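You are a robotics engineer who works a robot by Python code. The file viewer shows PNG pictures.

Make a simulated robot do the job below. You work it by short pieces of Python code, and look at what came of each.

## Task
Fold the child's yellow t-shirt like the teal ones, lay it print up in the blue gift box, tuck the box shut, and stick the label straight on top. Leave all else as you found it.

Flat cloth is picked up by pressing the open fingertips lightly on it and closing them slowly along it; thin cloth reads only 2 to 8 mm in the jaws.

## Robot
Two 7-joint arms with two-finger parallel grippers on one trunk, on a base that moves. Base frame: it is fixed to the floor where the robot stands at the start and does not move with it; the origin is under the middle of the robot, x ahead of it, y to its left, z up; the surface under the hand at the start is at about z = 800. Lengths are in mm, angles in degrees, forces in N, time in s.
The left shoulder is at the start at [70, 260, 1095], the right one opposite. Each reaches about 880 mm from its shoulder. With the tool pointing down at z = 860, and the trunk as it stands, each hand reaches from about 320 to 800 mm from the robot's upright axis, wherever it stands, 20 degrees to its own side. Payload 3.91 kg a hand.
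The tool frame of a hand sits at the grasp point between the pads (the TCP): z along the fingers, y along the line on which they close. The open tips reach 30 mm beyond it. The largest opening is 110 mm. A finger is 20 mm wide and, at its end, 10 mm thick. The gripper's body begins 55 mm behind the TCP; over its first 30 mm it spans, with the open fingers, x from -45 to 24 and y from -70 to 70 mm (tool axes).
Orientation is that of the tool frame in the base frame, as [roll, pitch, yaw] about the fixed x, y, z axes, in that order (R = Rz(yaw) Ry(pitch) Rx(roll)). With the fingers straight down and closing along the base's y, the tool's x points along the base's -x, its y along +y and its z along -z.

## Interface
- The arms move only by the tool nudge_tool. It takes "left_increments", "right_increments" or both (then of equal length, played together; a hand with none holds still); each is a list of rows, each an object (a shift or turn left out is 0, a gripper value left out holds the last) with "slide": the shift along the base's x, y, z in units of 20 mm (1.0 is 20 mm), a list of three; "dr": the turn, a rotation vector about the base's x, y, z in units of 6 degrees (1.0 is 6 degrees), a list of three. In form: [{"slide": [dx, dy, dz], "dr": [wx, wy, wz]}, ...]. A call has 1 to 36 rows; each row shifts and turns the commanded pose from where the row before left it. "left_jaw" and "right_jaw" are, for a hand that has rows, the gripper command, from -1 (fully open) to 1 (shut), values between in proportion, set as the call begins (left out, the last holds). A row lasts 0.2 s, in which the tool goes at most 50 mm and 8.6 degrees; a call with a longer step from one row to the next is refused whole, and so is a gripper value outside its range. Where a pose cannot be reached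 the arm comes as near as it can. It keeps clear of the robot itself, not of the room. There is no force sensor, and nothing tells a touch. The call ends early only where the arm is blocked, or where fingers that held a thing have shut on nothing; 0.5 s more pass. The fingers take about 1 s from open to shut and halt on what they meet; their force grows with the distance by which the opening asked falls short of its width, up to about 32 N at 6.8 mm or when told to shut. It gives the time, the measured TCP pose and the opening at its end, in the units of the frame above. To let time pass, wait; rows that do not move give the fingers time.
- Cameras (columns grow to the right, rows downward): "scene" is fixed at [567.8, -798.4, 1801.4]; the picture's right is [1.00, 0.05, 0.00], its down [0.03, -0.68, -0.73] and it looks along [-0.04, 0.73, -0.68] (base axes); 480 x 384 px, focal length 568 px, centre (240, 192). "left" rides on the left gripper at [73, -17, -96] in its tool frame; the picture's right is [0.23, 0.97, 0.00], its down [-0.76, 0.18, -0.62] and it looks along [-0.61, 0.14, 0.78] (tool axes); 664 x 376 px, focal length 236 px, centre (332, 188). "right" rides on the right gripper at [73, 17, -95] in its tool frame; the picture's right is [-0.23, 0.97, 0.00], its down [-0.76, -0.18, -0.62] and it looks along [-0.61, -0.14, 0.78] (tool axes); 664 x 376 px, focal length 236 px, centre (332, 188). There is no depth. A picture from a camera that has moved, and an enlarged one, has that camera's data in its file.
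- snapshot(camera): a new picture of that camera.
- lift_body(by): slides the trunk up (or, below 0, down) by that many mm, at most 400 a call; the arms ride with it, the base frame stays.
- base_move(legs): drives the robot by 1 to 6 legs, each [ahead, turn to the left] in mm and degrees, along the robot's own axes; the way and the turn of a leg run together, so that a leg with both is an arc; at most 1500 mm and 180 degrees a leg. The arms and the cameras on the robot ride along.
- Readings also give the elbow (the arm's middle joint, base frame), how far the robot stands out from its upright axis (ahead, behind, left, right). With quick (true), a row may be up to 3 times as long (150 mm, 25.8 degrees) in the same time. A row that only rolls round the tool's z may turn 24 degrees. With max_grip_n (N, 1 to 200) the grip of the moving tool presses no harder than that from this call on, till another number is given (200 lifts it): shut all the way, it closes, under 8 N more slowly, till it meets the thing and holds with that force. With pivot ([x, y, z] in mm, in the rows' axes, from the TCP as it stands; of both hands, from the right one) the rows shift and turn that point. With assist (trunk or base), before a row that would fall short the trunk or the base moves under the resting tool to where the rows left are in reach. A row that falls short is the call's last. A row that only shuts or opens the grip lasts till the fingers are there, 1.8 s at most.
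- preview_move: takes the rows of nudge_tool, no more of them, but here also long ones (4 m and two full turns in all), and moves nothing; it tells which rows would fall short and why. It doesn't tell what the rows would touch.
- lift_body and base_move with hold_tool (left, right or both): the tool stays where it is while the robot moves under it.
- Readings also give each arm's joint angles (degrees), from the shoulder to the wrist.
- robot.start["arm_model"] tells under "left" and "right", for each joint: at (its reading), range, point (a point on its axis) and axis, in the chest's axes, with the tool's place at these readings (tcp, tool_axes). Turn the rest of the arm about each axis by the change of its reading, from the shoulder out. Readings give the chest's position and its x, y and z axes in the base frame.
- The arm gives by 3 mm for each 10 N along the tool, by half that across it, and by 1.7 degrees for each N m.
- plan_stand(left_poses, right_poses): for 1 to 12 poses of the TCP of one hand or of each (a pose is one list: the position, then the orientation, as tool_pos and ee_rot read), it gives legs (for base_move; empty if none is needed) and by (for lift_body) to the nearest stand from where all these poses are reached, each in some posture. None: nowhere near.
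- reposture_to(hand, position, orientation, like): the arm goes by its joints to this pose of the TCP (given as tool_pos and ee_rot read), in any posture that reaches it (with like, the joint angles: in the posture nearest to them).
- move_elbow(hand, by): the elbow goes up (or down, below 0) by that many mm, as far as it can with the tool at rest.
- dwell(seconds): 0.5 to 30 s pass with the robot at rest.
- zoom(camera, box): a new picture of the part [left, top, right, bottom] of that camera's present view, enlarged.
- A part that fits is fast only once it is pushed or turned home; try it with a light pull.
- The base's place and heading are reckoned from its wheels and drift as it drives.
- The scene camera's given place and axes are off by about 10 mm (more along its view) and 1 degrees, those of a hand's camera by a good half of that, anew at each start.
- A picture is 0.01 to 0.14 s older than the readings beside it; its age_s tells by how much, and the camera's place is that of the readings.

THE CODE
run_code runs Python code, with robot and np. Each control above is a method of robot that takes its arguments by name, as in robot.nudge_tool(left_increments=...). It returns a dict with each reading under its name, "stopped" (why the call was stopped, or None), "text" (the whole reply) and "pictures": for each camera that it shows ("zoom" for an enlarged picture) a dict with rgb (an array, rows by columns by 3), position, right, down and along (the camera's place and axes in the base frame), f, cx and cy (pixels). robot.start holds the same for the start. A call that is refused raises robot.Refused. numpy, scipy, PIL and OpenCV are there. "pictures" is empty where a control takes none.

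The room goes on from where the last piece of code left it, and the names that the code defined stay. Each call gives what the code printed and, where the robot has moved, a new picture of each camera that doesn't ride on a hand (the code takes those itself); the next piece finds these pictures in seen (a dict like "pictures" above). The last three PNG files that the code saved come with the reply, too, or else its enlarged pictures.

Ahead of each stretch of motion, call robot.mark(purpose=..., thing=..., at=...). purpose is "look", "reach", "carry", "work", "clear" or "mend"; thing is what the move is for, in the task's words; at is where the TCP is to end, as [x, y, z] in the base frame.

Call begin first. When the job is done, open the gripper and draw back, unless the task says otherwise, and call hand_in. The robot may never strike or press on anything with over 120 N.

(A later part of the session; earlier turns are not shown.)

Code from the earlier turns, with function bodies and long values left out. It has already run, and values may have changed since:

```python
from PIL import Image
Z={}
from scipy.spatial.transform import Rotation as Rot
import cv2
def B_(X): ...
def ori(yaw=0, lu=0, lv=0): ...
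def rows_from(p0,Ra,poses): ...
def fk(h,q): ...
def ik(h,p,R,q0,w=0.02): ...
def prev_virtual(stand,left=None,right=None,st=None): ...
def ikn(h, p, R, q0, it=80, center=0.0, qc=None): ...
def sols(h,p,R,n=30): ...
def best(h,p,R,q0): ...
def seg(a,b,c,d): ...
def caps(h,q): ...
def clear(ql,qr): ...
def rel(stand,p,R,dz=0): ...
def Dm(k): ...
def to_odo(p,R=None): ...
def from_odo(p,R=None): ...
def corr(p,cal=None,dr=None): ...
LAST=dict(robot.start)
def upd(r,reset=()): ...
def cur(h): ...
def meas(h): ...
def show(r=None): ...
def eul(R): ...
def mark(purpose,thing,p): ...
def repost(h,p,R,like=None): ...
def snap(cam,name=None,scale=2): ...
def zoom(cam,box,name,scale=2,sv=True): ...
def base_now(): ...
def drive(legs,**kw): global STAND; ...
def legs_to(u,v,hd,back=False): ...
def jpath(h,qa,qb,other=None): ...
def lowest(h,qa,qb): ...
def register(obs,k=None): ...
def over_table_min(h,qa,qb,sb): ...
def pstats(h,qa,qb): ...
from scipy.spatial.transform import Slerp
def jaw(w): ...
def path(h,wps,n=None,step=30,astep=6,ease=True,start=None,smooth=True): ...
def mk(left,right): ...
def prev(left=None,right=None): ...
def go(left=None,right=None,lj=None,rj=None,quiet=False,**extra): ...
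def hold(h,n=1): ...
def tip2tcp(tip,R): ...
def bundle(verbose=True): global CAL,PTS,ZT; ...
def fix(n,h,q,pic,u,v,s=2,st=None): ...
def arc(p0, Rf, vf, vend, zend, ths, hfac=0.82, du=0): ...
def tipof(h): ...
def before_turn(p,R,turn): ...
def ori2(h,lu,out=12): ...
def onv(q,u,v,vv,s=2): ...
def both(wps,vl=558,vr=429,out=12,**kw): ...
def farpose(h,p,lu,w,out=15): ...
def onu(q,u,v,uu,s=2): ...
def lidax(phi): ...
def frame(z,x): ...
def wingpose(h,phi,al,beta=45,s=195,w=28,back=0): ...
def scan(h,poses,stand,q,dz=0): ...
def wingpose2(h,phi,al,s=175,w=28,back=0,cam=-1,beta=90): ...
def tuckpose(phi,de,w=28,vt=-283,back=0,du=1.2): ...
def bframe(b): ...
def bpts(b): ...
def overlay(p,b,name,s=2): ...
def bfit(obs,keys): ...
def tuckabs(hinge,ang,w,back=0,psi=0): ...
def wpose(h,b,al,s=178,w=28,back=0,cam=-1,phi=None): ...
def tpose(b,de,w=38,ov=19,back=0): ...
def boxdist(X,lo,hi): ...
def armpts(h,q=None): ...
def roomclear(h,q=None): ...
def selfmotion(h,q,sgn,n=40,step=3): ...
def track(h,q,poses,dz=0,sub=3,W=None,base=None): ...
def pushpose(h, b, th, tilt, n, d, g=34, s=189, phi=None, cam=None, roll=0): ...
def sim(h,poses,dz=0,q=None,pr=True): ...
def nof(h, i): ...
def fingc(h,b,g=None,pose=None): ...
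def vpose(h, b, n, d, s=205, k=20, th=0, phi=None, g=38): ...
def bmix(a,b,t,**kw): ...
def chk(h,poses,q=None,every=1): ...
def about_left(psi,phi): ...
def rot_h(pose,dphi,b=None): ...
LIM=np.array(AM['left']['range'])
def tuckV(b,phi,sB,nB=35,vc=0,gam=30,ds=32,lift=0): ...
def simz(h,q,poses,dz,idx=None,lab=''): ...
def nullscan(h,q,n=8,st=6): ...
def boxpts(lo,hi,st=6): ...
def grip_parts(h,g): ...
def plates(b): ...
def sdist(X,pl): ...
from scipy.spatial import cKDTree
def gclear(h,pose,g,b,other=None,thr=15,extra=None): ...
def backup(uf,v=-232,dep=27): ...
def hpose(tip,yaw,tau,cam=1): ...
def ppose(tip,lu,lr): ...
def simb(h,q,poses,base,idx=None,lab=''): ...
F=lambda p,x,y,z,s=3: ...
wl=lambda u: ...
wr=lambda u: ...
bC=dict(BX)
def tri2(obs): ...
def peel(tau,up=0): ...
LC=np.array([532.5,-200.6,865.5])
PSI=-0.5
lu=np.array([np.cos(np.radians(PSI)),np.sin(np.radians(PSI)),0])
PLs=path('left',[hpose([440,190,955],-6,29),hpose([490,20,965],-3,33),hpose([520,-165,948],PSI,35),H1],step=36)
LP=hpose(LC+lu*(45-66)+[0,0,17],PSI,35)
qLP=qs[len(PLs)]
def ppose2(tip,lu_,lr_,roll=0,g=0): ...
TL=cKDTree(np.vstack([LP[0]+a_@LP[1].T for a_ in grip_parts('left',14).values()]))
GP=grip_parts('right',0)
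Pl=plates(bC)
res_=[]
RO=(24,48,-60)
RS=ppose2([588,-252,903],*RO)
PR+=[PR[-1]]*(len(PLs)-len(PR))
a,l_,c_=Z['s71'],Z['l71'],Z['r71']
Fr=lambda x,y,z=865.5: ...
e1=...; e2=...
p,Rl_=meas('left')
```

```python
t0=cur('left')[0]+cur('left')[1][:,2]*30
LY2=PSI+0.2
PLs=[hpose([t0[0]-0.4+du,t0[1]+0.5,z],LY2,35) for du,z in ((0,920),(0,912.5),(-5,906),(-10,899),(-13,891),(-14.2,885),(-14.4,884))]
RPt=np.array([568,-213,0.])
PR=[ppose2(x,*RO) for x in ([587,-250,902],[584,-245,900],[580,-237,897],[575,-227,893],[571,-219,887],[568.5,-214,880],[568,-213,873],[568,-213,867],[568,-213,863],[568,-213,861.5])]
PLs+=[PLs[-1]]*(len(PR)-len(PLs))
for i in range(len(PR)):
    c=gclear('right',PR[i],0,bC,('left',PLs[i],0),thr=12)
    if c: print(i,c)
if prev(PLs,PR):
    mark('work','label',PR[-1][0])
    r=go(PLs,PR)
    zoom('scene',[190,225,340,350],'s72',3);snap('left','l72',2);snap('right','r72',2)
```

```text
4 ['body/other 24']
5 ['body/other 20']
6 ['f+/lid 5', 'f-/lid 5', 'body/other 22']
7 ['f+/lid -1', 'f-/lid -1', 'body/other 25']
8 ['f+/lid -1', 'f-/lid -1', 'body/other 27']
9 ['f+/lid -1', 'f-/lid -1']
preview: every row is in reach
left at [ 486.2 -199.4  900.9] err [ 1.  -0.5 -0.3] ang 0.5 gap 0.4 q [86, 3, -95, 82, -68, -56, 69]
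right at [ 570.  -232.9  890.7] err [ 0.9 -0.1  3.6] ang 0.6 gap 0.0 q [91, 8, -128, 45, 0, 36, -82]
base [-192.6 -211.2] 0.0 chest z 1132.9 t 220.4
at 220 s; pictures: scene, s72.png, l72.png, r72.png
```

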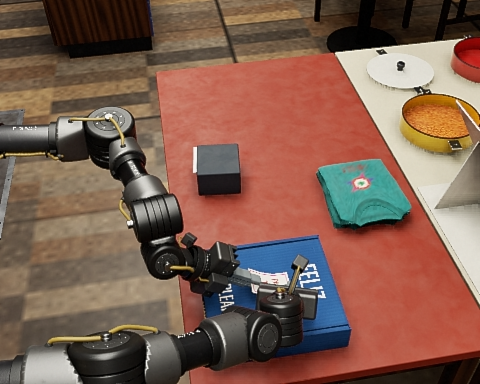

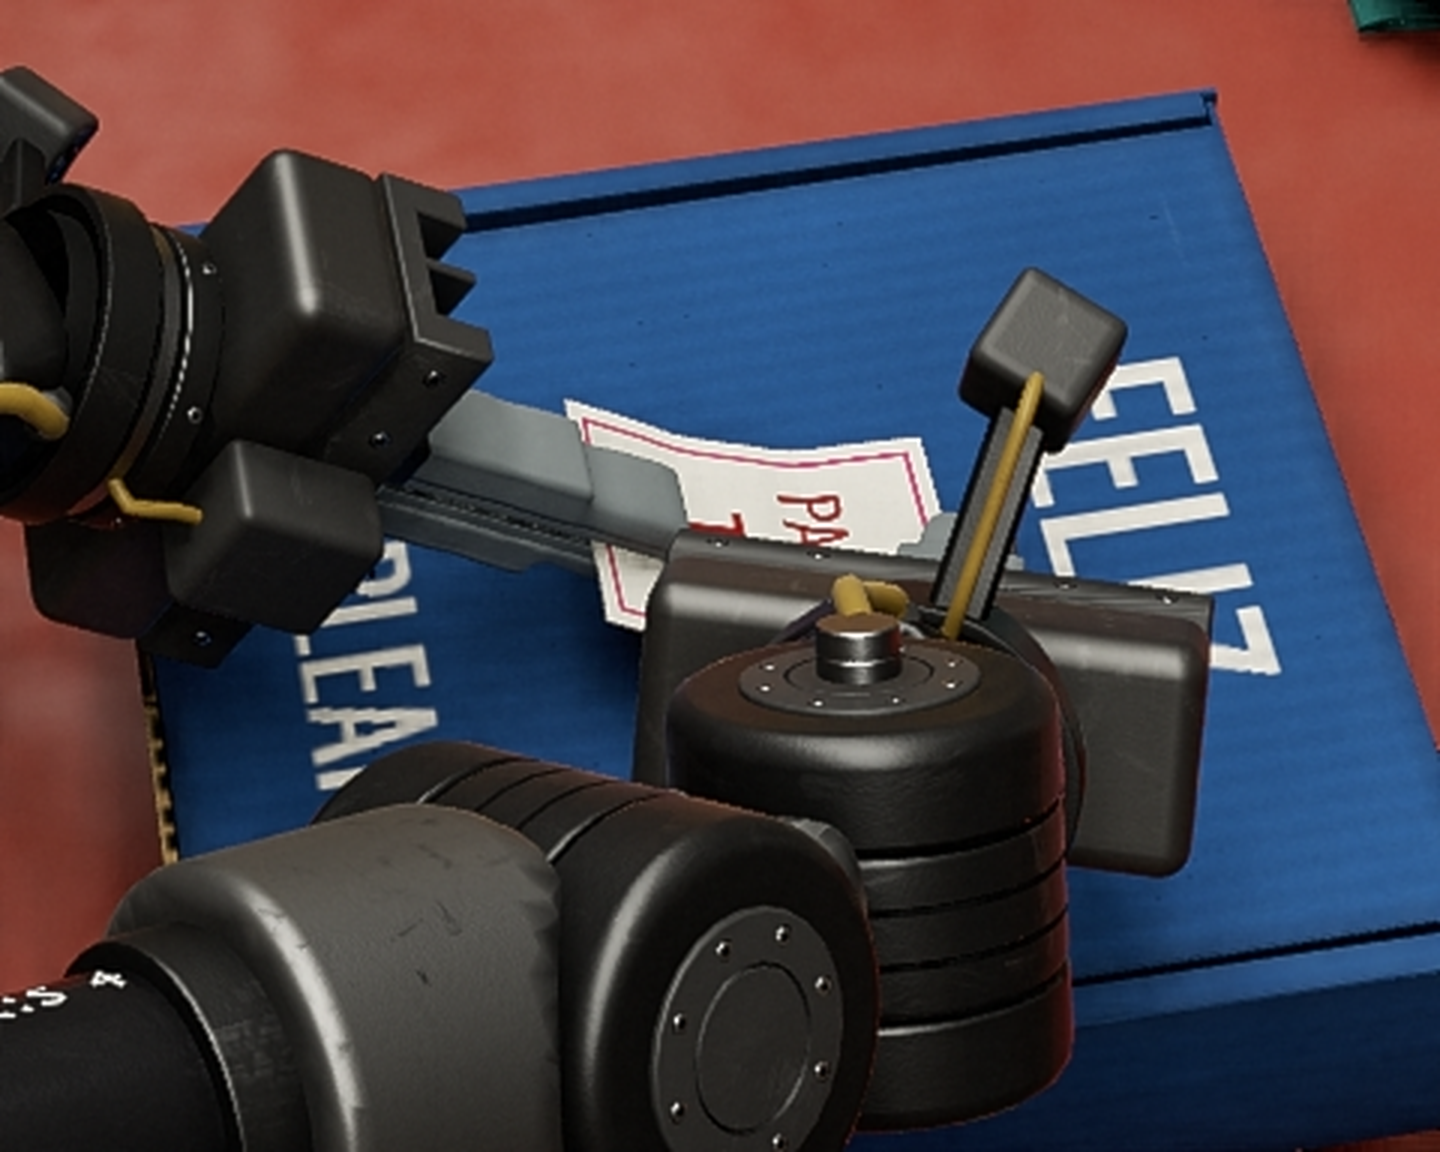

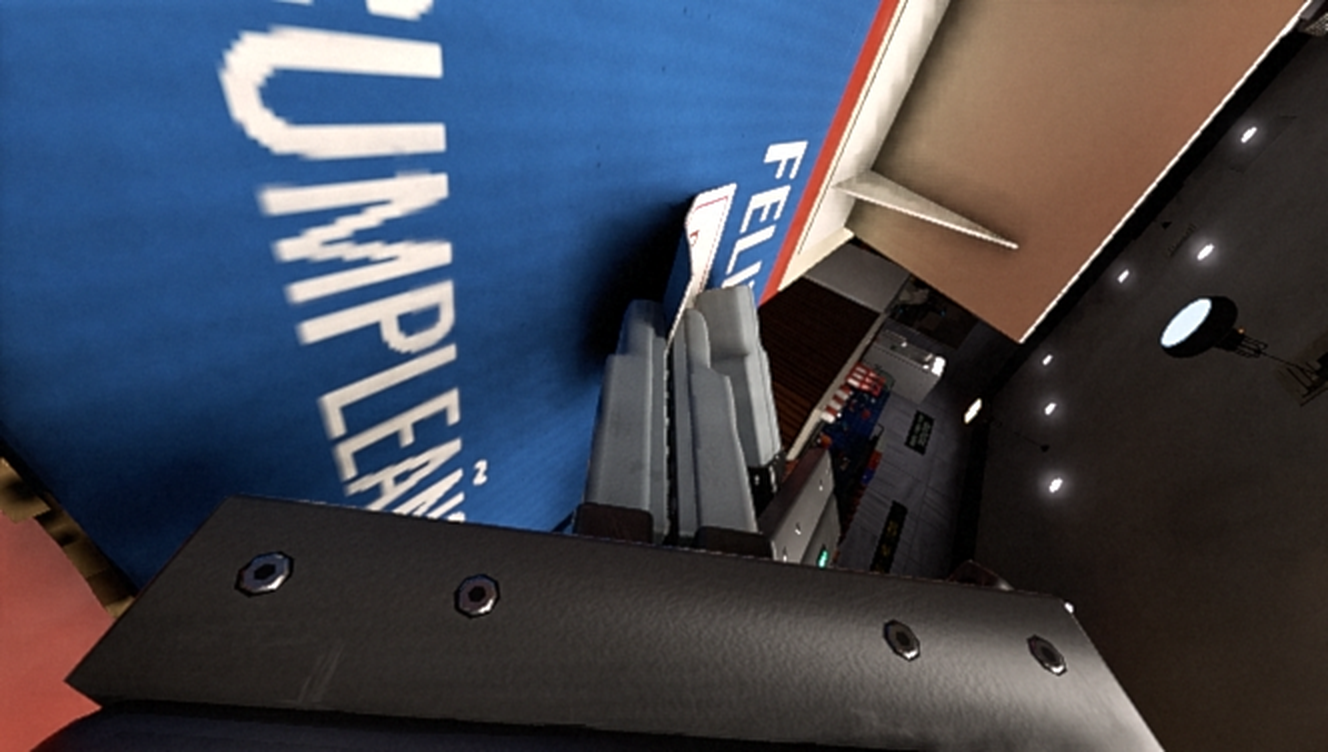

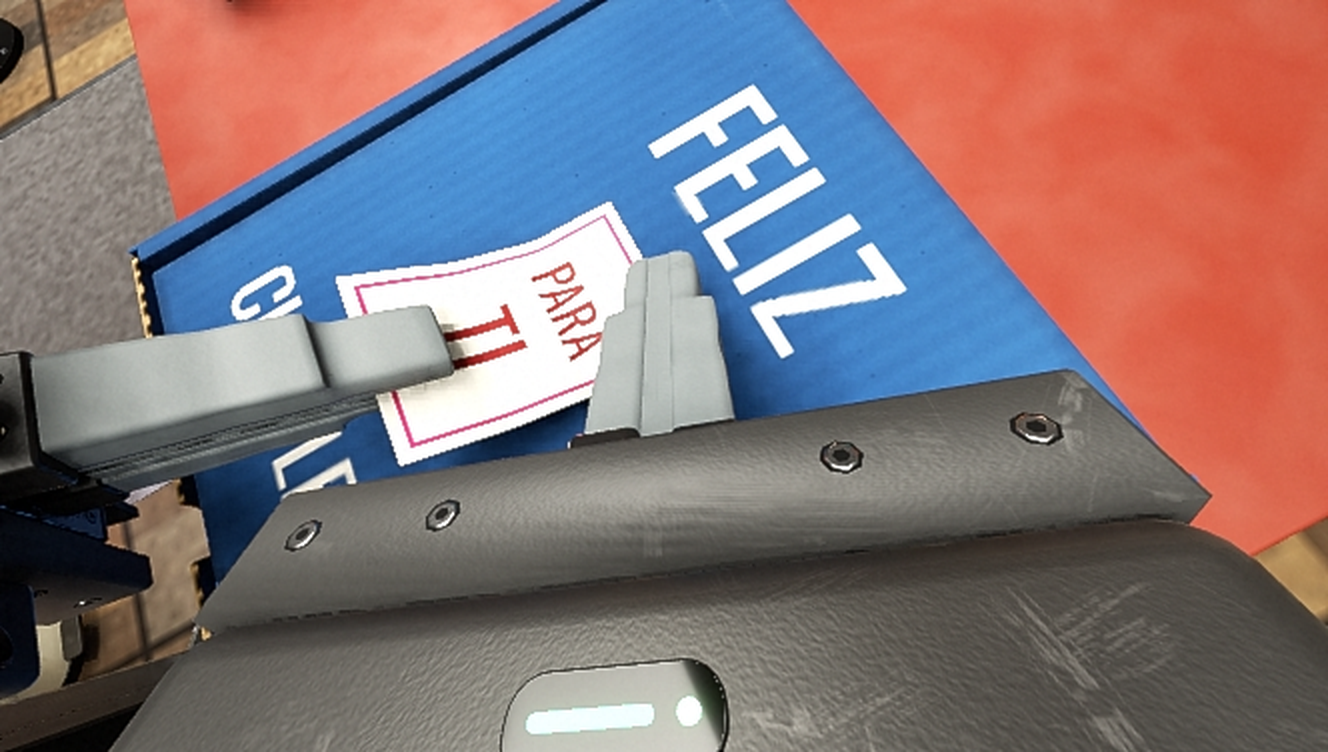

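```python
p,Rl_=cur('left');zl=Rl_[:,2]
Rend=hpose([0,0,0],-18,42)[1]
PLs=[(p+[0,0,1.5],Rl_),(p-zl*5+[0,0,2],Rl_),(p-zl*16+[0,0,2],Rl_),(p-zl*32+[0,0,2],Rl_)]
PLs+=path('left',[(p-zl*60+[0,20,15],Slerp([0,1],Rot.from_matrix([Rl_,Rend]))(.3).as_matrix()),(np.array([405,-70,995.]),Rend)],start=PLs[-1],step=35)
for i in range(len(PLs)):
    c=gclear('left',PLs[i],14,bC,('right',cur('right'),0),thr=10)
    if c: print(i,c)
simb('left',LAST['left_joint angles'],PLs,base_now(),[3,5,len(PLs)-1])
if prev(PLs,None):
    mark('clear','label',PLs[-1][0])
    r=go(PLs,None,14,None)
    zoom('scene',[190,225,340,350],'s73',3);snap('left','l73',2);snap('right','r73',2)
```

```text
0 ['f-/lid 5', 'body/lid 10']
1 ['f-/lid 8']
 l 3 [459, -199, 922] [87, 4, -91, 89, -81, -57, 81] mar 3 e0 el [256, 41, 1115] {'table': 111, 'disp': 230, 'box': 43}
 l 5 [433, -174, 955] [90, 10, -87, 101, -86, -51, 81] mar -1 e0 el [255, 84, 1137] {'table': 147, 'disp': 237, 'box': 80}
 l 9 [405, -70, 995] [91, 32, -78, 118, -79, -37, 61] mar 4 e0 el [213, 226, 1147] {'table': 191, 'disp': 214, 'box': 128}
preview: every row is in reach
left at [405.9 -69.4 994.5] err [ 0.9  0.6 -0.5] ang 0.6 gap 14.4 q [105, 31, -100, 118, -63, -34, 64]
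right at [ 569.3 -232.8  890.8] err [ 0.2 -0.1  3.7] ang 0.6 gap 0.0 q [91, 8, -128, 45, 0, 36, -83]
base [-192.6 -211.2] 0.1 chest z 1133.9 t 223.6
at 224 s; pictures: scene, s73.png, l73.png, r73.png
```

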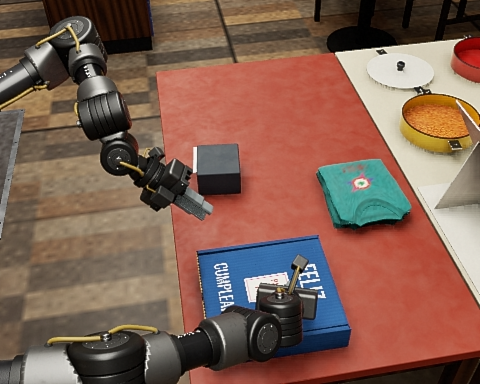

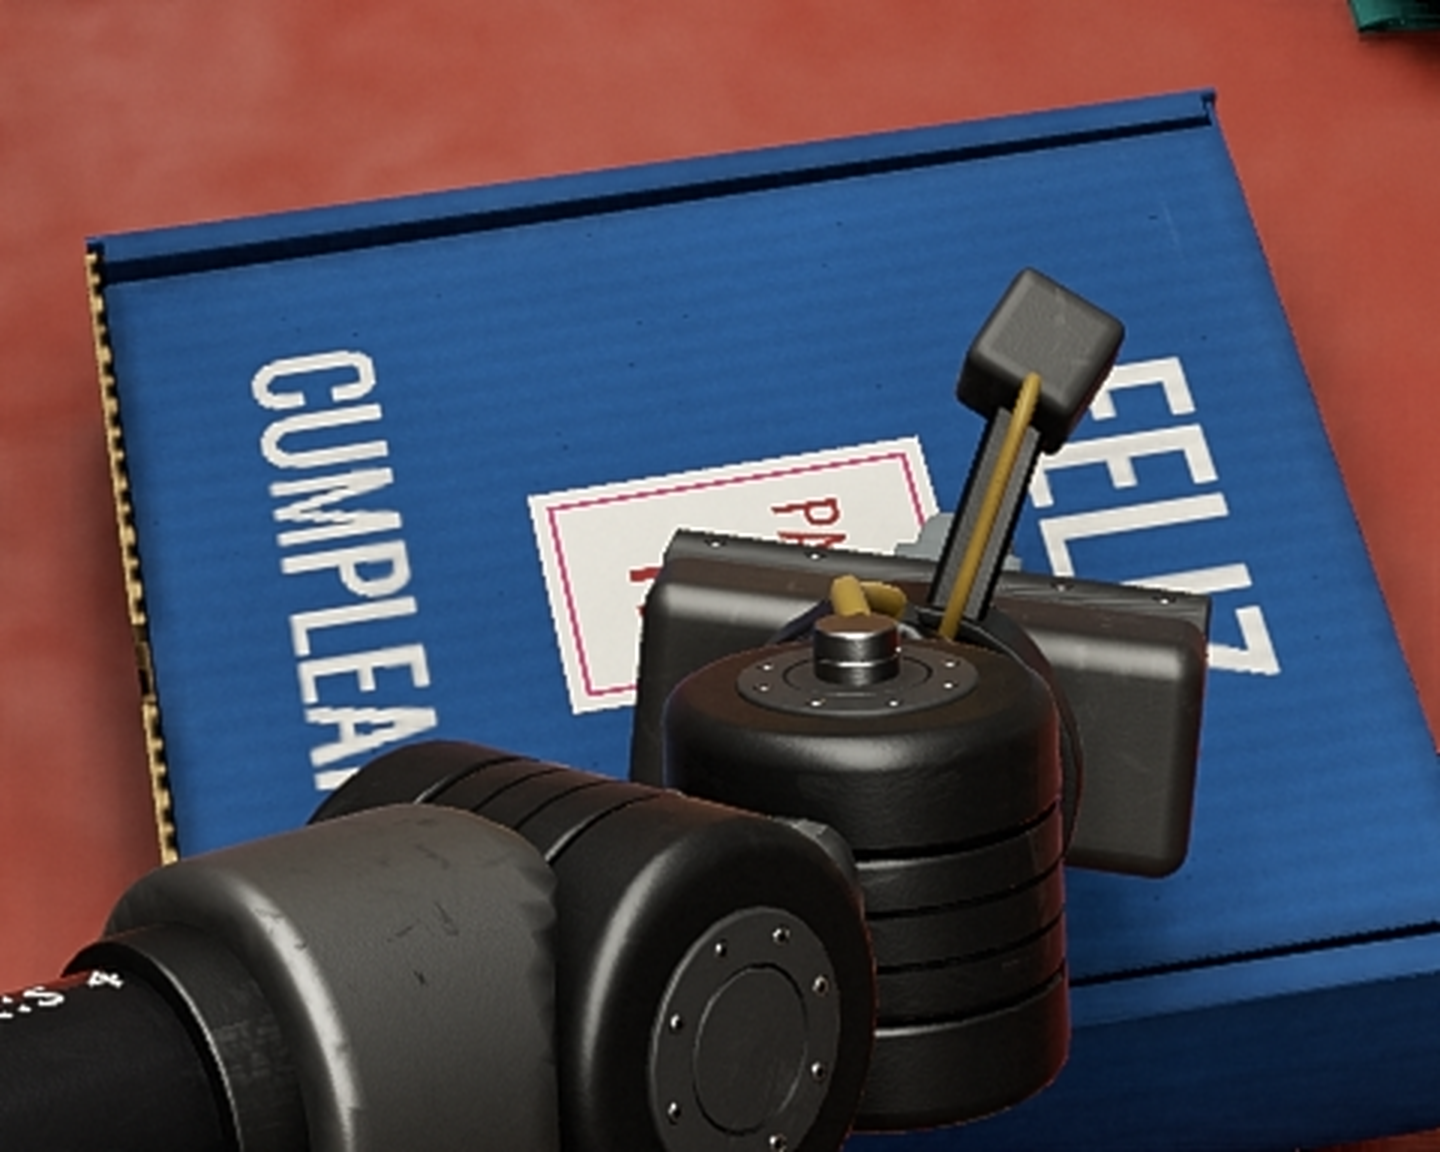

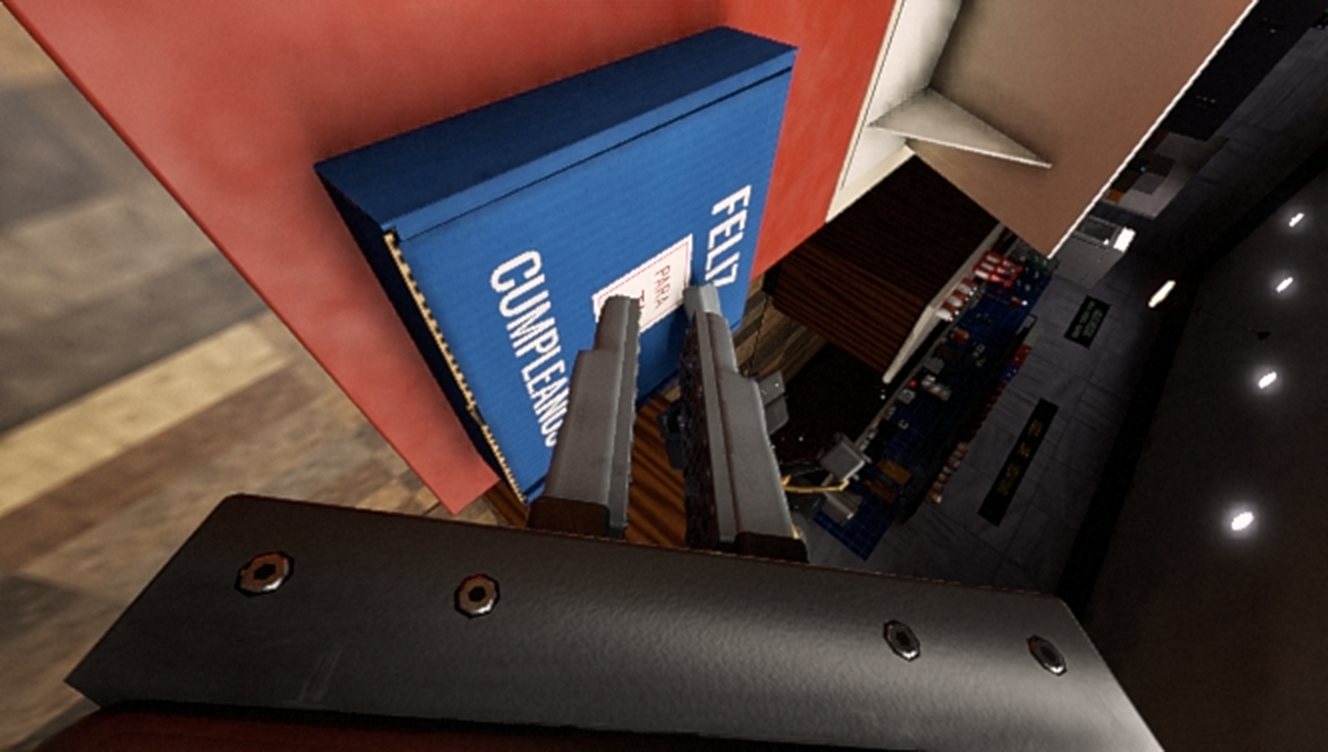

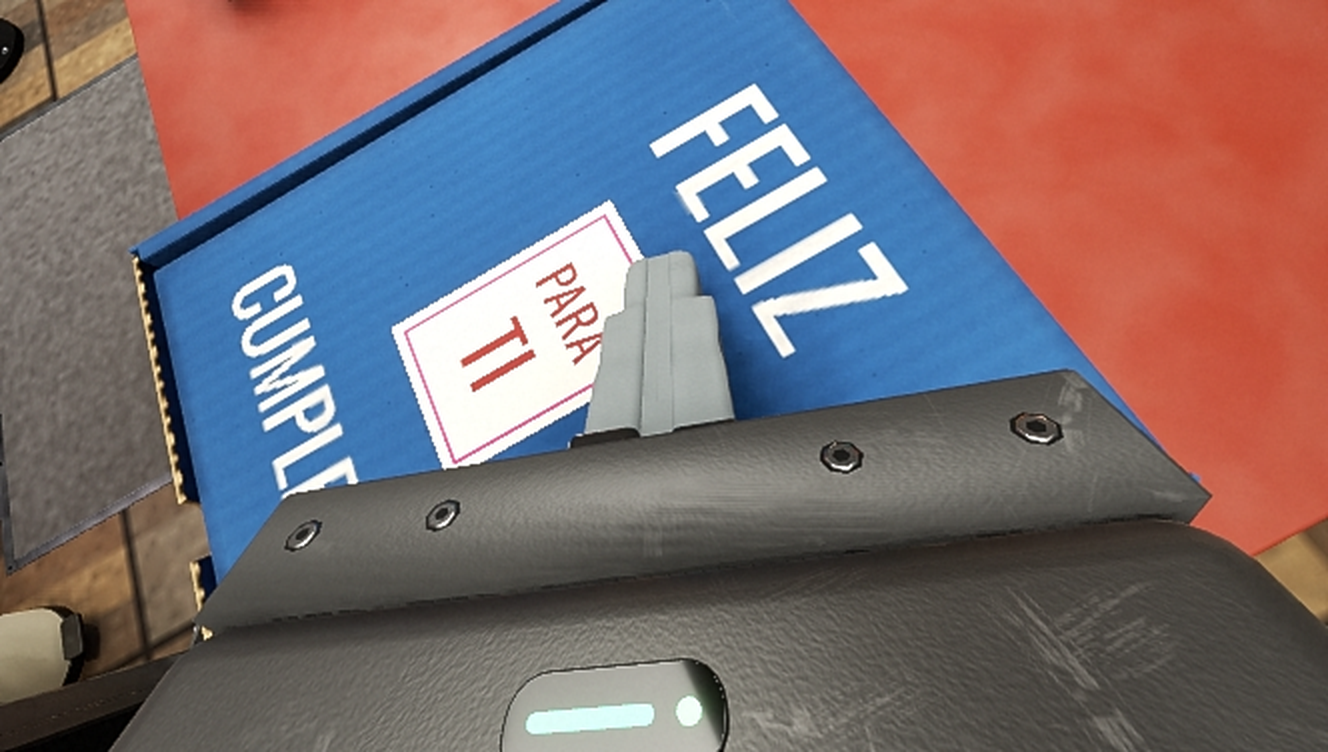

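```python
p,Rr=cur('right')
cs=np.array([p+Rr@[sx*9,sy*8,30] for sx in (1,-1) for sy in (1,-1)]);print(np.round(cs,1))
low=cs[np.argsort(cs[:,2])[:2]];cm=low[0]*.65+low[1]*.35;cm[2]=low[0][2];print('contact',cm)
s_=Z['s73'];Lc={n:F(s_,*px,864.5) for n,px in dict(nL=(528,496),nR=(574,713),fL=(918,437)).items()};print({k:np.round(v,1) for k,v in Lc.items()})
def at(u,v,z): return (p+np.array([u,v,z])-cm,Rr)
PR=[]
prevuv=(cm[0],cm[1])
for u_,zc in ((560,861.3),(531,860.7),(501,860.2)):
    v_=-201
    PR+=[at(prevuv[0],prevuv[1],869),at((prevuv[0]+u_)/2,(prevuv[1]+v_)/2,874),at(u_,v_,871),at(u_,v_,864),at(u_,v_,zc),at(u_,v_,zc),at(u_,v_,zc)];prevuv=(u_,v_)
for i in (6,13,20): print(gclear('right',PR[i],0,bC,('left',cur('left'),14),thr=18))
simb('right',LAST['right_joint angles'],PR,base_now(),[6,13,20])
if prev(None,PR):
    mark('work','label',PR[-1][0])
    r=go(None,PR)
    snap('right','r74',2);snap('left','l74',2)
```

```text
[[ 586.6 -207.9  875.9]
 [ 571.5 -202.6  875.7]
 [ 583.1 -218.4  861.7]
 [ 568.  -213.   861.5]]
contact [ 573.3 -214.9  861.5]
{'nL': array([ 486.7, -169.5,  864.5]), 'nR': array([ 486.5, -229.8,  864.5]), 'fL': array([ 577.2, -168.7,  864.5])}
['f+/lid -1', 'f-/lid -1', 'body/lid 17']
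['f+/lid -1', 'f-/lid -1', 'body/lid 16']
['f+/lid -1', 'f-/lid -1', 'body/lid 16']
 r 6 [556, -219, 887] [92, 8, -128, 51, -1, 31, -82] mar 18 e0 el [257, -500, 1130] {'table': 79, 'disp': 372, 'box': 11}
 r 13 [527, -219, 886] [95, 12, -129, 62, -1, 24, -82] mar 18 e0 el [254, -524, 1147] {'table': 79, 'disp': 372, 'box': 11}
 r 20 [497, -219, 886] [97, 15, -129, 73, -1, 17, -83] mar 17 e0 el [250, -544, 1160] {'table': 78, 'disp': 372, 'box': 10}
preview: every row is in reach
left at [406.2 -69.2 994.2] err [ 1.2  0.8 -0.8] ang 0.6 gap 14.4 q [105, 31, -100, 118, -63, -34, 64]
right at [ 496.9 -218.3  889.5] err [0.  0.6 3.7] ang 0.5 gap 0.0 q [95, 17, -124, 73, -6, 17, -86]
base [-192.6 -211.2] 0.0 chest z 1134.3 t 227.9
at 228 s; pictures: scene, r74.png, l74.png
```

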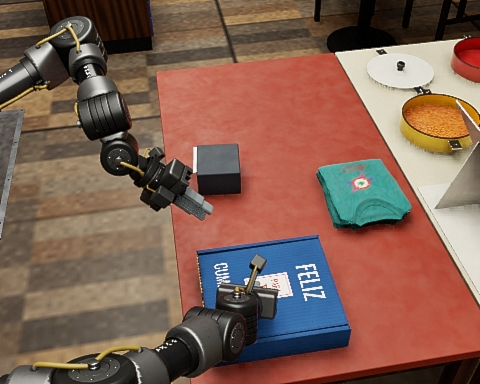

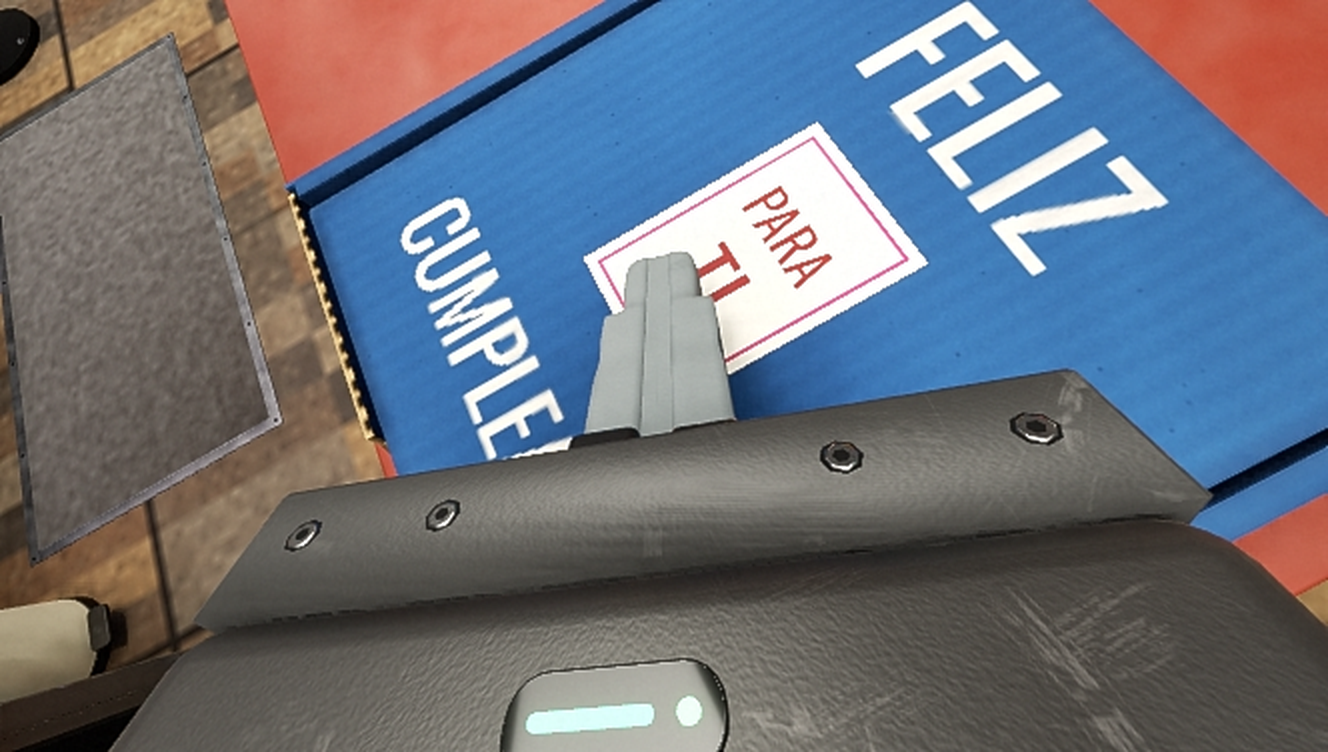

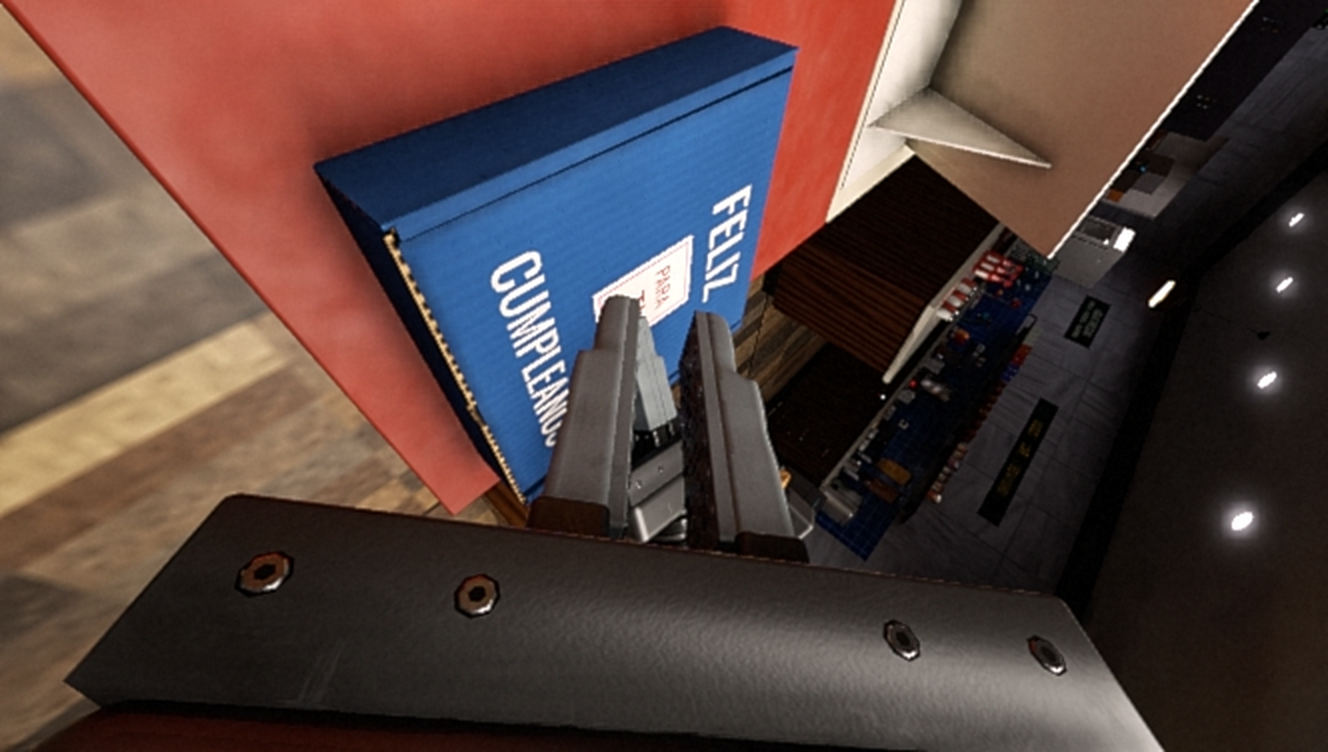

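```python
p,Rr=cur('right');pl,Rl_=cur('left')
EndR=(np.array([345,-375,1010.]),Rr);EndL=(pl+[-40,45,20],Rl_)
P1=[(p+[0,0,10],Rr),(p+[-4,-6,34],Rr)]
P2=path('right',[(p+[-50,-60,95],Rr),EndR],start=P1[-1],step=38)
PLs=path('left',[EndL],n=len(P2))
if prev(hold('left',2)+PLs,P1+P2):
    mark('clear','blue gift box',EndR[0])
    r=go(None,P1,quiet=True)
    r=go(PLs,P2,110,110,max_grip_n=200)
    zoom('scene',[185,225,365,375],'s75',3);snap('right','r75',2);snap('left','l75',2)
```

```text
preview: every row is in reach
left at [ 364.7  -25.6 1014.8] err [-0.3 -0.6 -0.2] ang 0.5 gap 109.8 q [109, 39, -99, 129, -67, -32, 68]
right at [ 343.7 -374.5 1010.7] err [-1.3  0.5  0.7] ang 0.2 gap 110.0 q [117, 51, -123, 117, -20, 12, -87]
base [-192.6 -211.2] 0.0 chest z 1133.7 t 231.6
at 232 s; pictures: scene, s75.png, r75.png, l75.png
```

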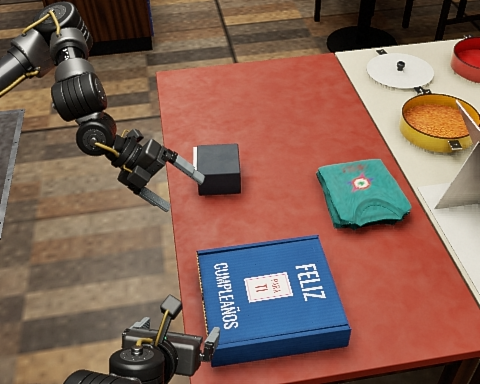

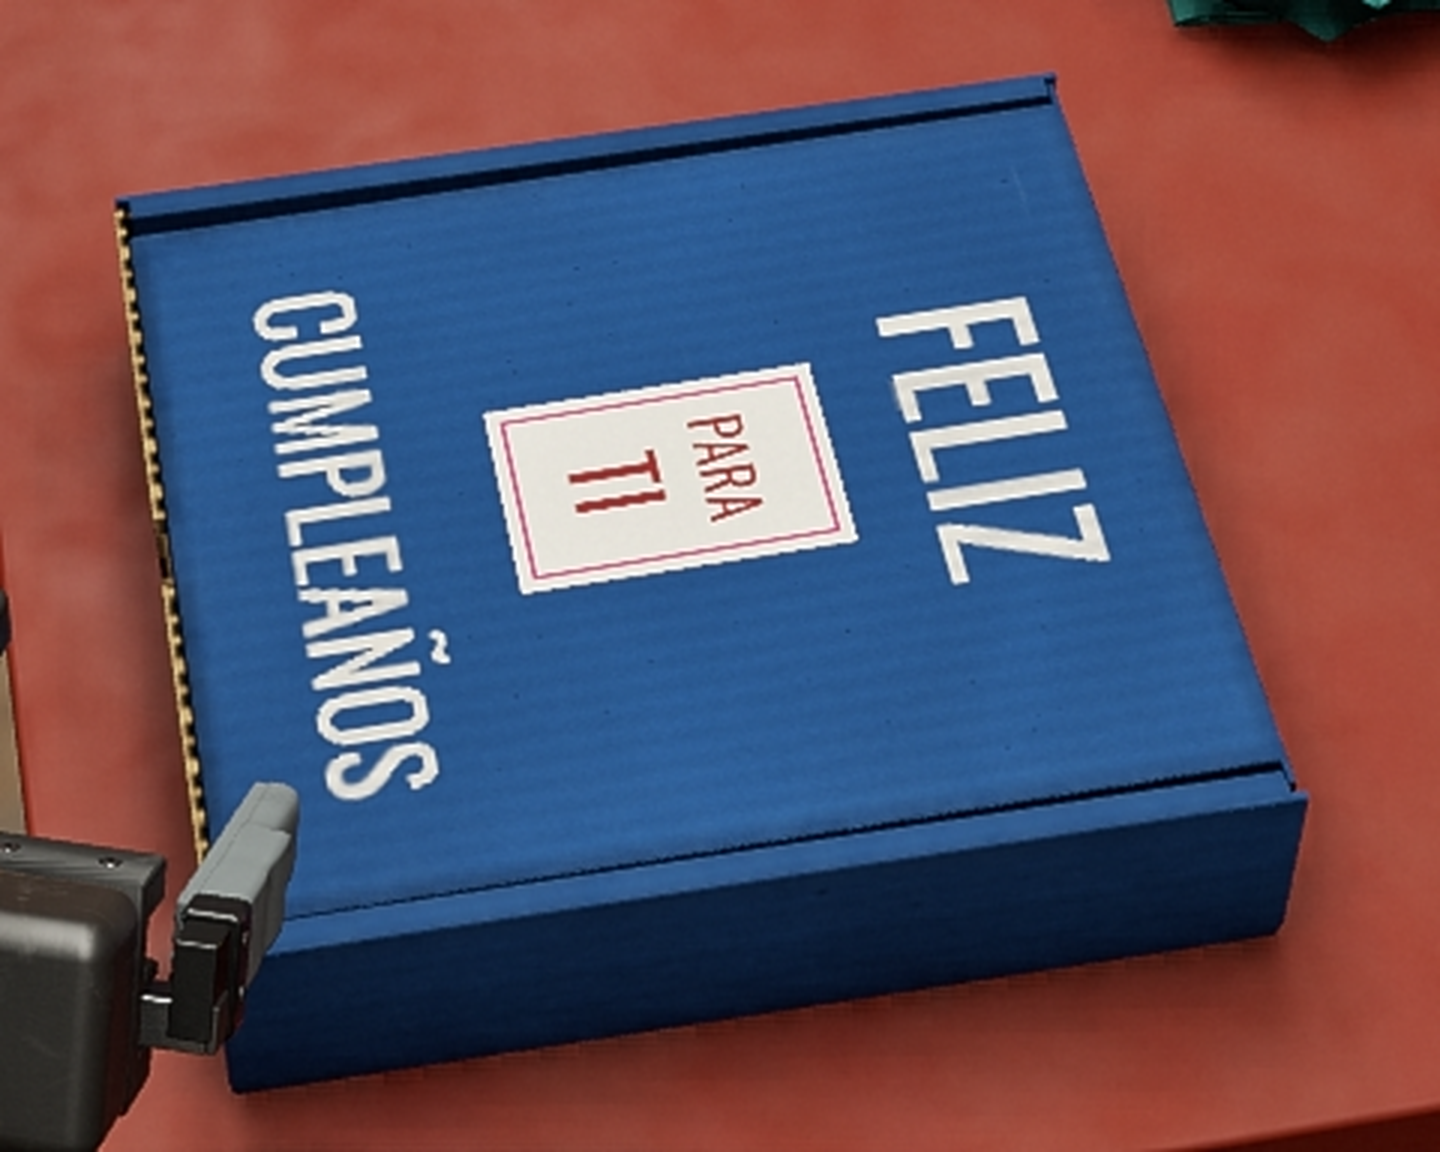

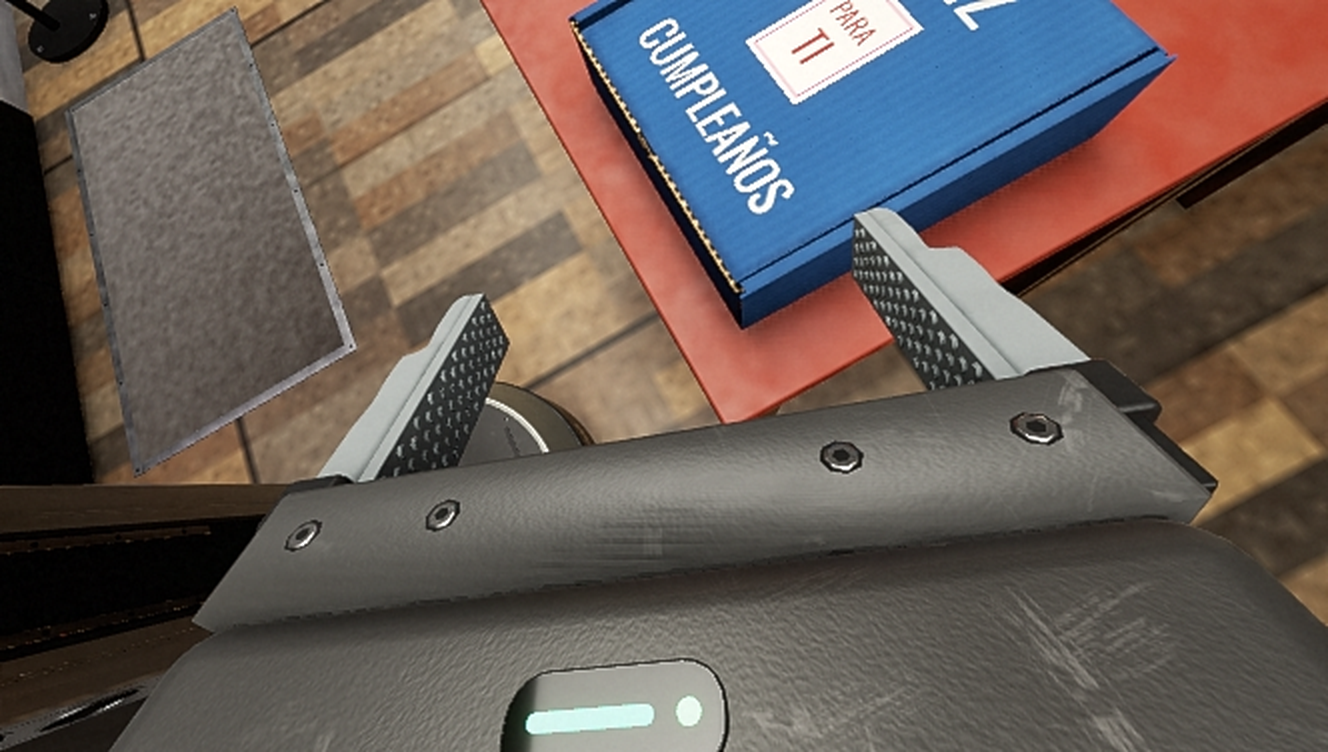

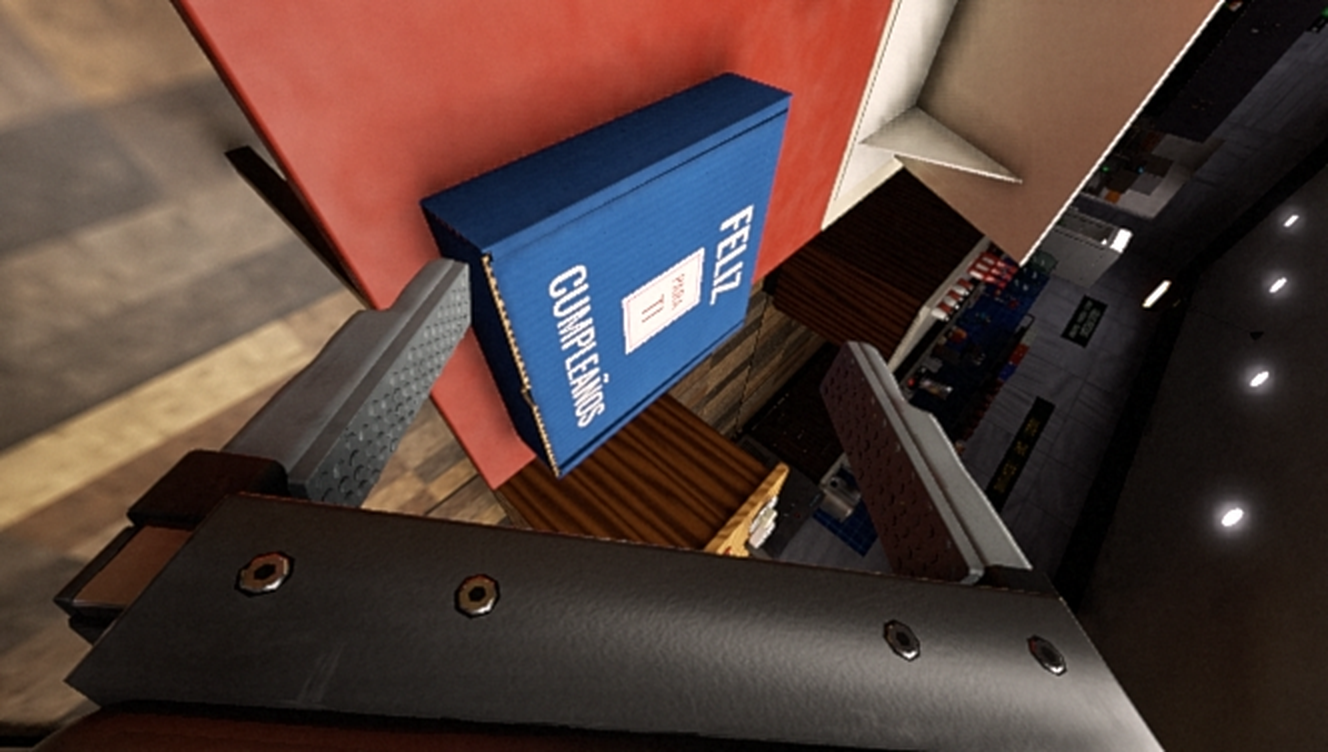

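```python
r=robot.dwell(seconds=5);upd(r)
a=zoom('scene',[185,225,365,375],'s76',3,sv=False)
A0=np.asarray(Z['s75']['rgb']).astype(np.float32).mean(2);A1=np.asarray(a['rgb']).astype(np.float32).mean(2)
for n,(y0,y1,x0,x1) in dict(print_front=(90,250,75,160),label=(110,210,150,295)).items():
    print(n,'shift px',np.round(cv2.phaseCorrelate(A0[y0:y1,x0:x1],A1[y0:y1,x0:x1])[0],2))
s_=Z['s75'];zl=lambda u:866.3-(669.5-u)*5/268
Lc={n:F(s_,*px,zl(u)) for n,px,u in (('nL',(484,413),487),('nR',(522,595),487),('fR',(859,540),577),('fL',(809,363),577))}
Bc={n:F(s_,*px,865.5) for n,px in dict(ftL=(116,198),btL=(1055,73),btR=(1308,793)).items()}
ang=lambda a,b:np.degrees(np.arctan2(b[1]-a[1],b[0]-a[0]))
print('label long edges',ang(Lc['nL'],Lc['fL']).round(1),ang(Lc['nR'],Lc['fR']).round(1),'short',(ang(Lc['nR'],Lc['nL'])-90).round(1),(ang(Lc['fR'],Lc['fL'])-90).round(1))
print('box',ang(Bc['ftL'],Bc['btL']).round(1),(ang(Bc['btR'],Bc['btL'])-90).round(1),'hinge centre',((Bc['btL']+Bc['btR'])/2).round(1),'label centre',np.mean(list(Lc.values()),0).round(1),'lid centre',((Bc['ftL']+Bc['btR'])/2).round(1))
s0=np.asarray(robot.start['pictures']['scene']['rgb']).astype(np.uint8);s1=np.asarray(snap('scene')['rgb']).astype(np.uint8)
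Image.fromarray(np.hstack([s0,s1])).resize((1920,768),Image.LANCZOS).save('cmp.png')
```

```text
print_front shift px [0. 0.]
label shift px [-0.  0.]
label long edges -0.2 0.2 short -0.3 -0.2
box -0.4 -0.4 hinge centre [ 670.5 -201.1  865.5] label centre [ 532.2 -198.6  863.7] lid centre [ 533.1 -200.2  865.5]
at 237 s; pictures: scene, cmp.png
```

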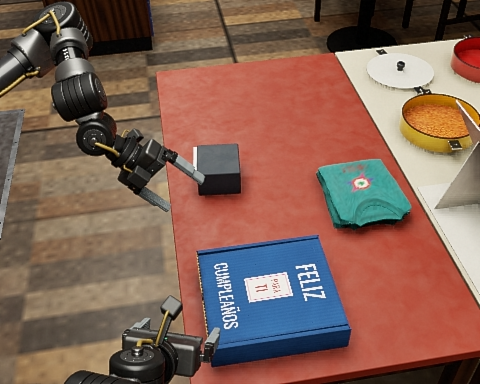

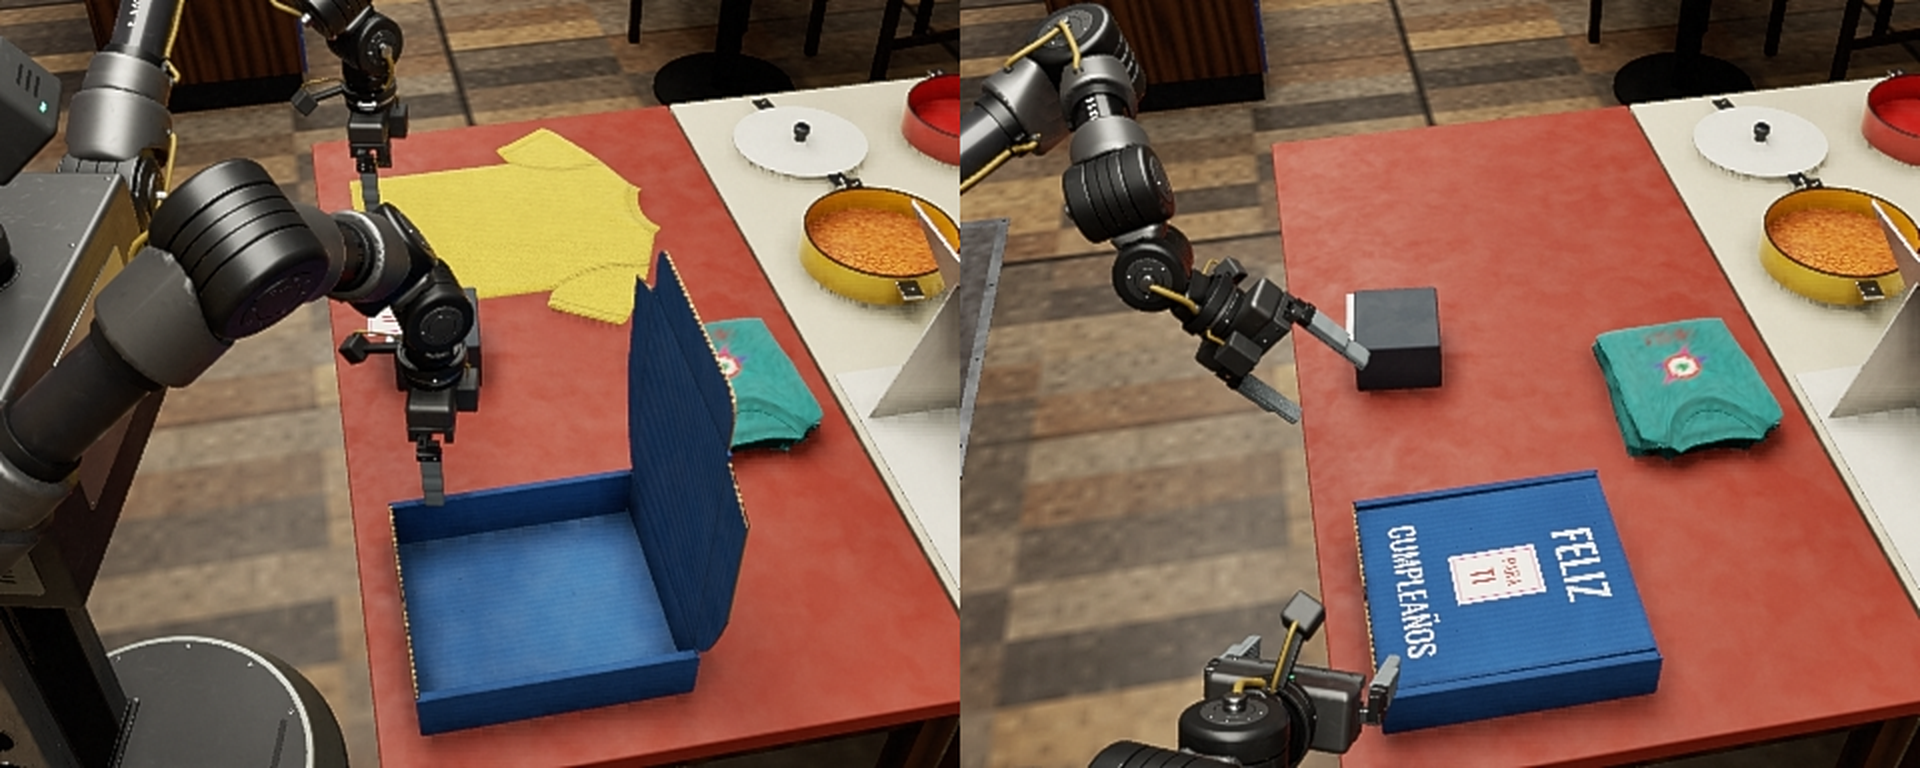

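Request:
hand_in()

```text
Handed in.
```

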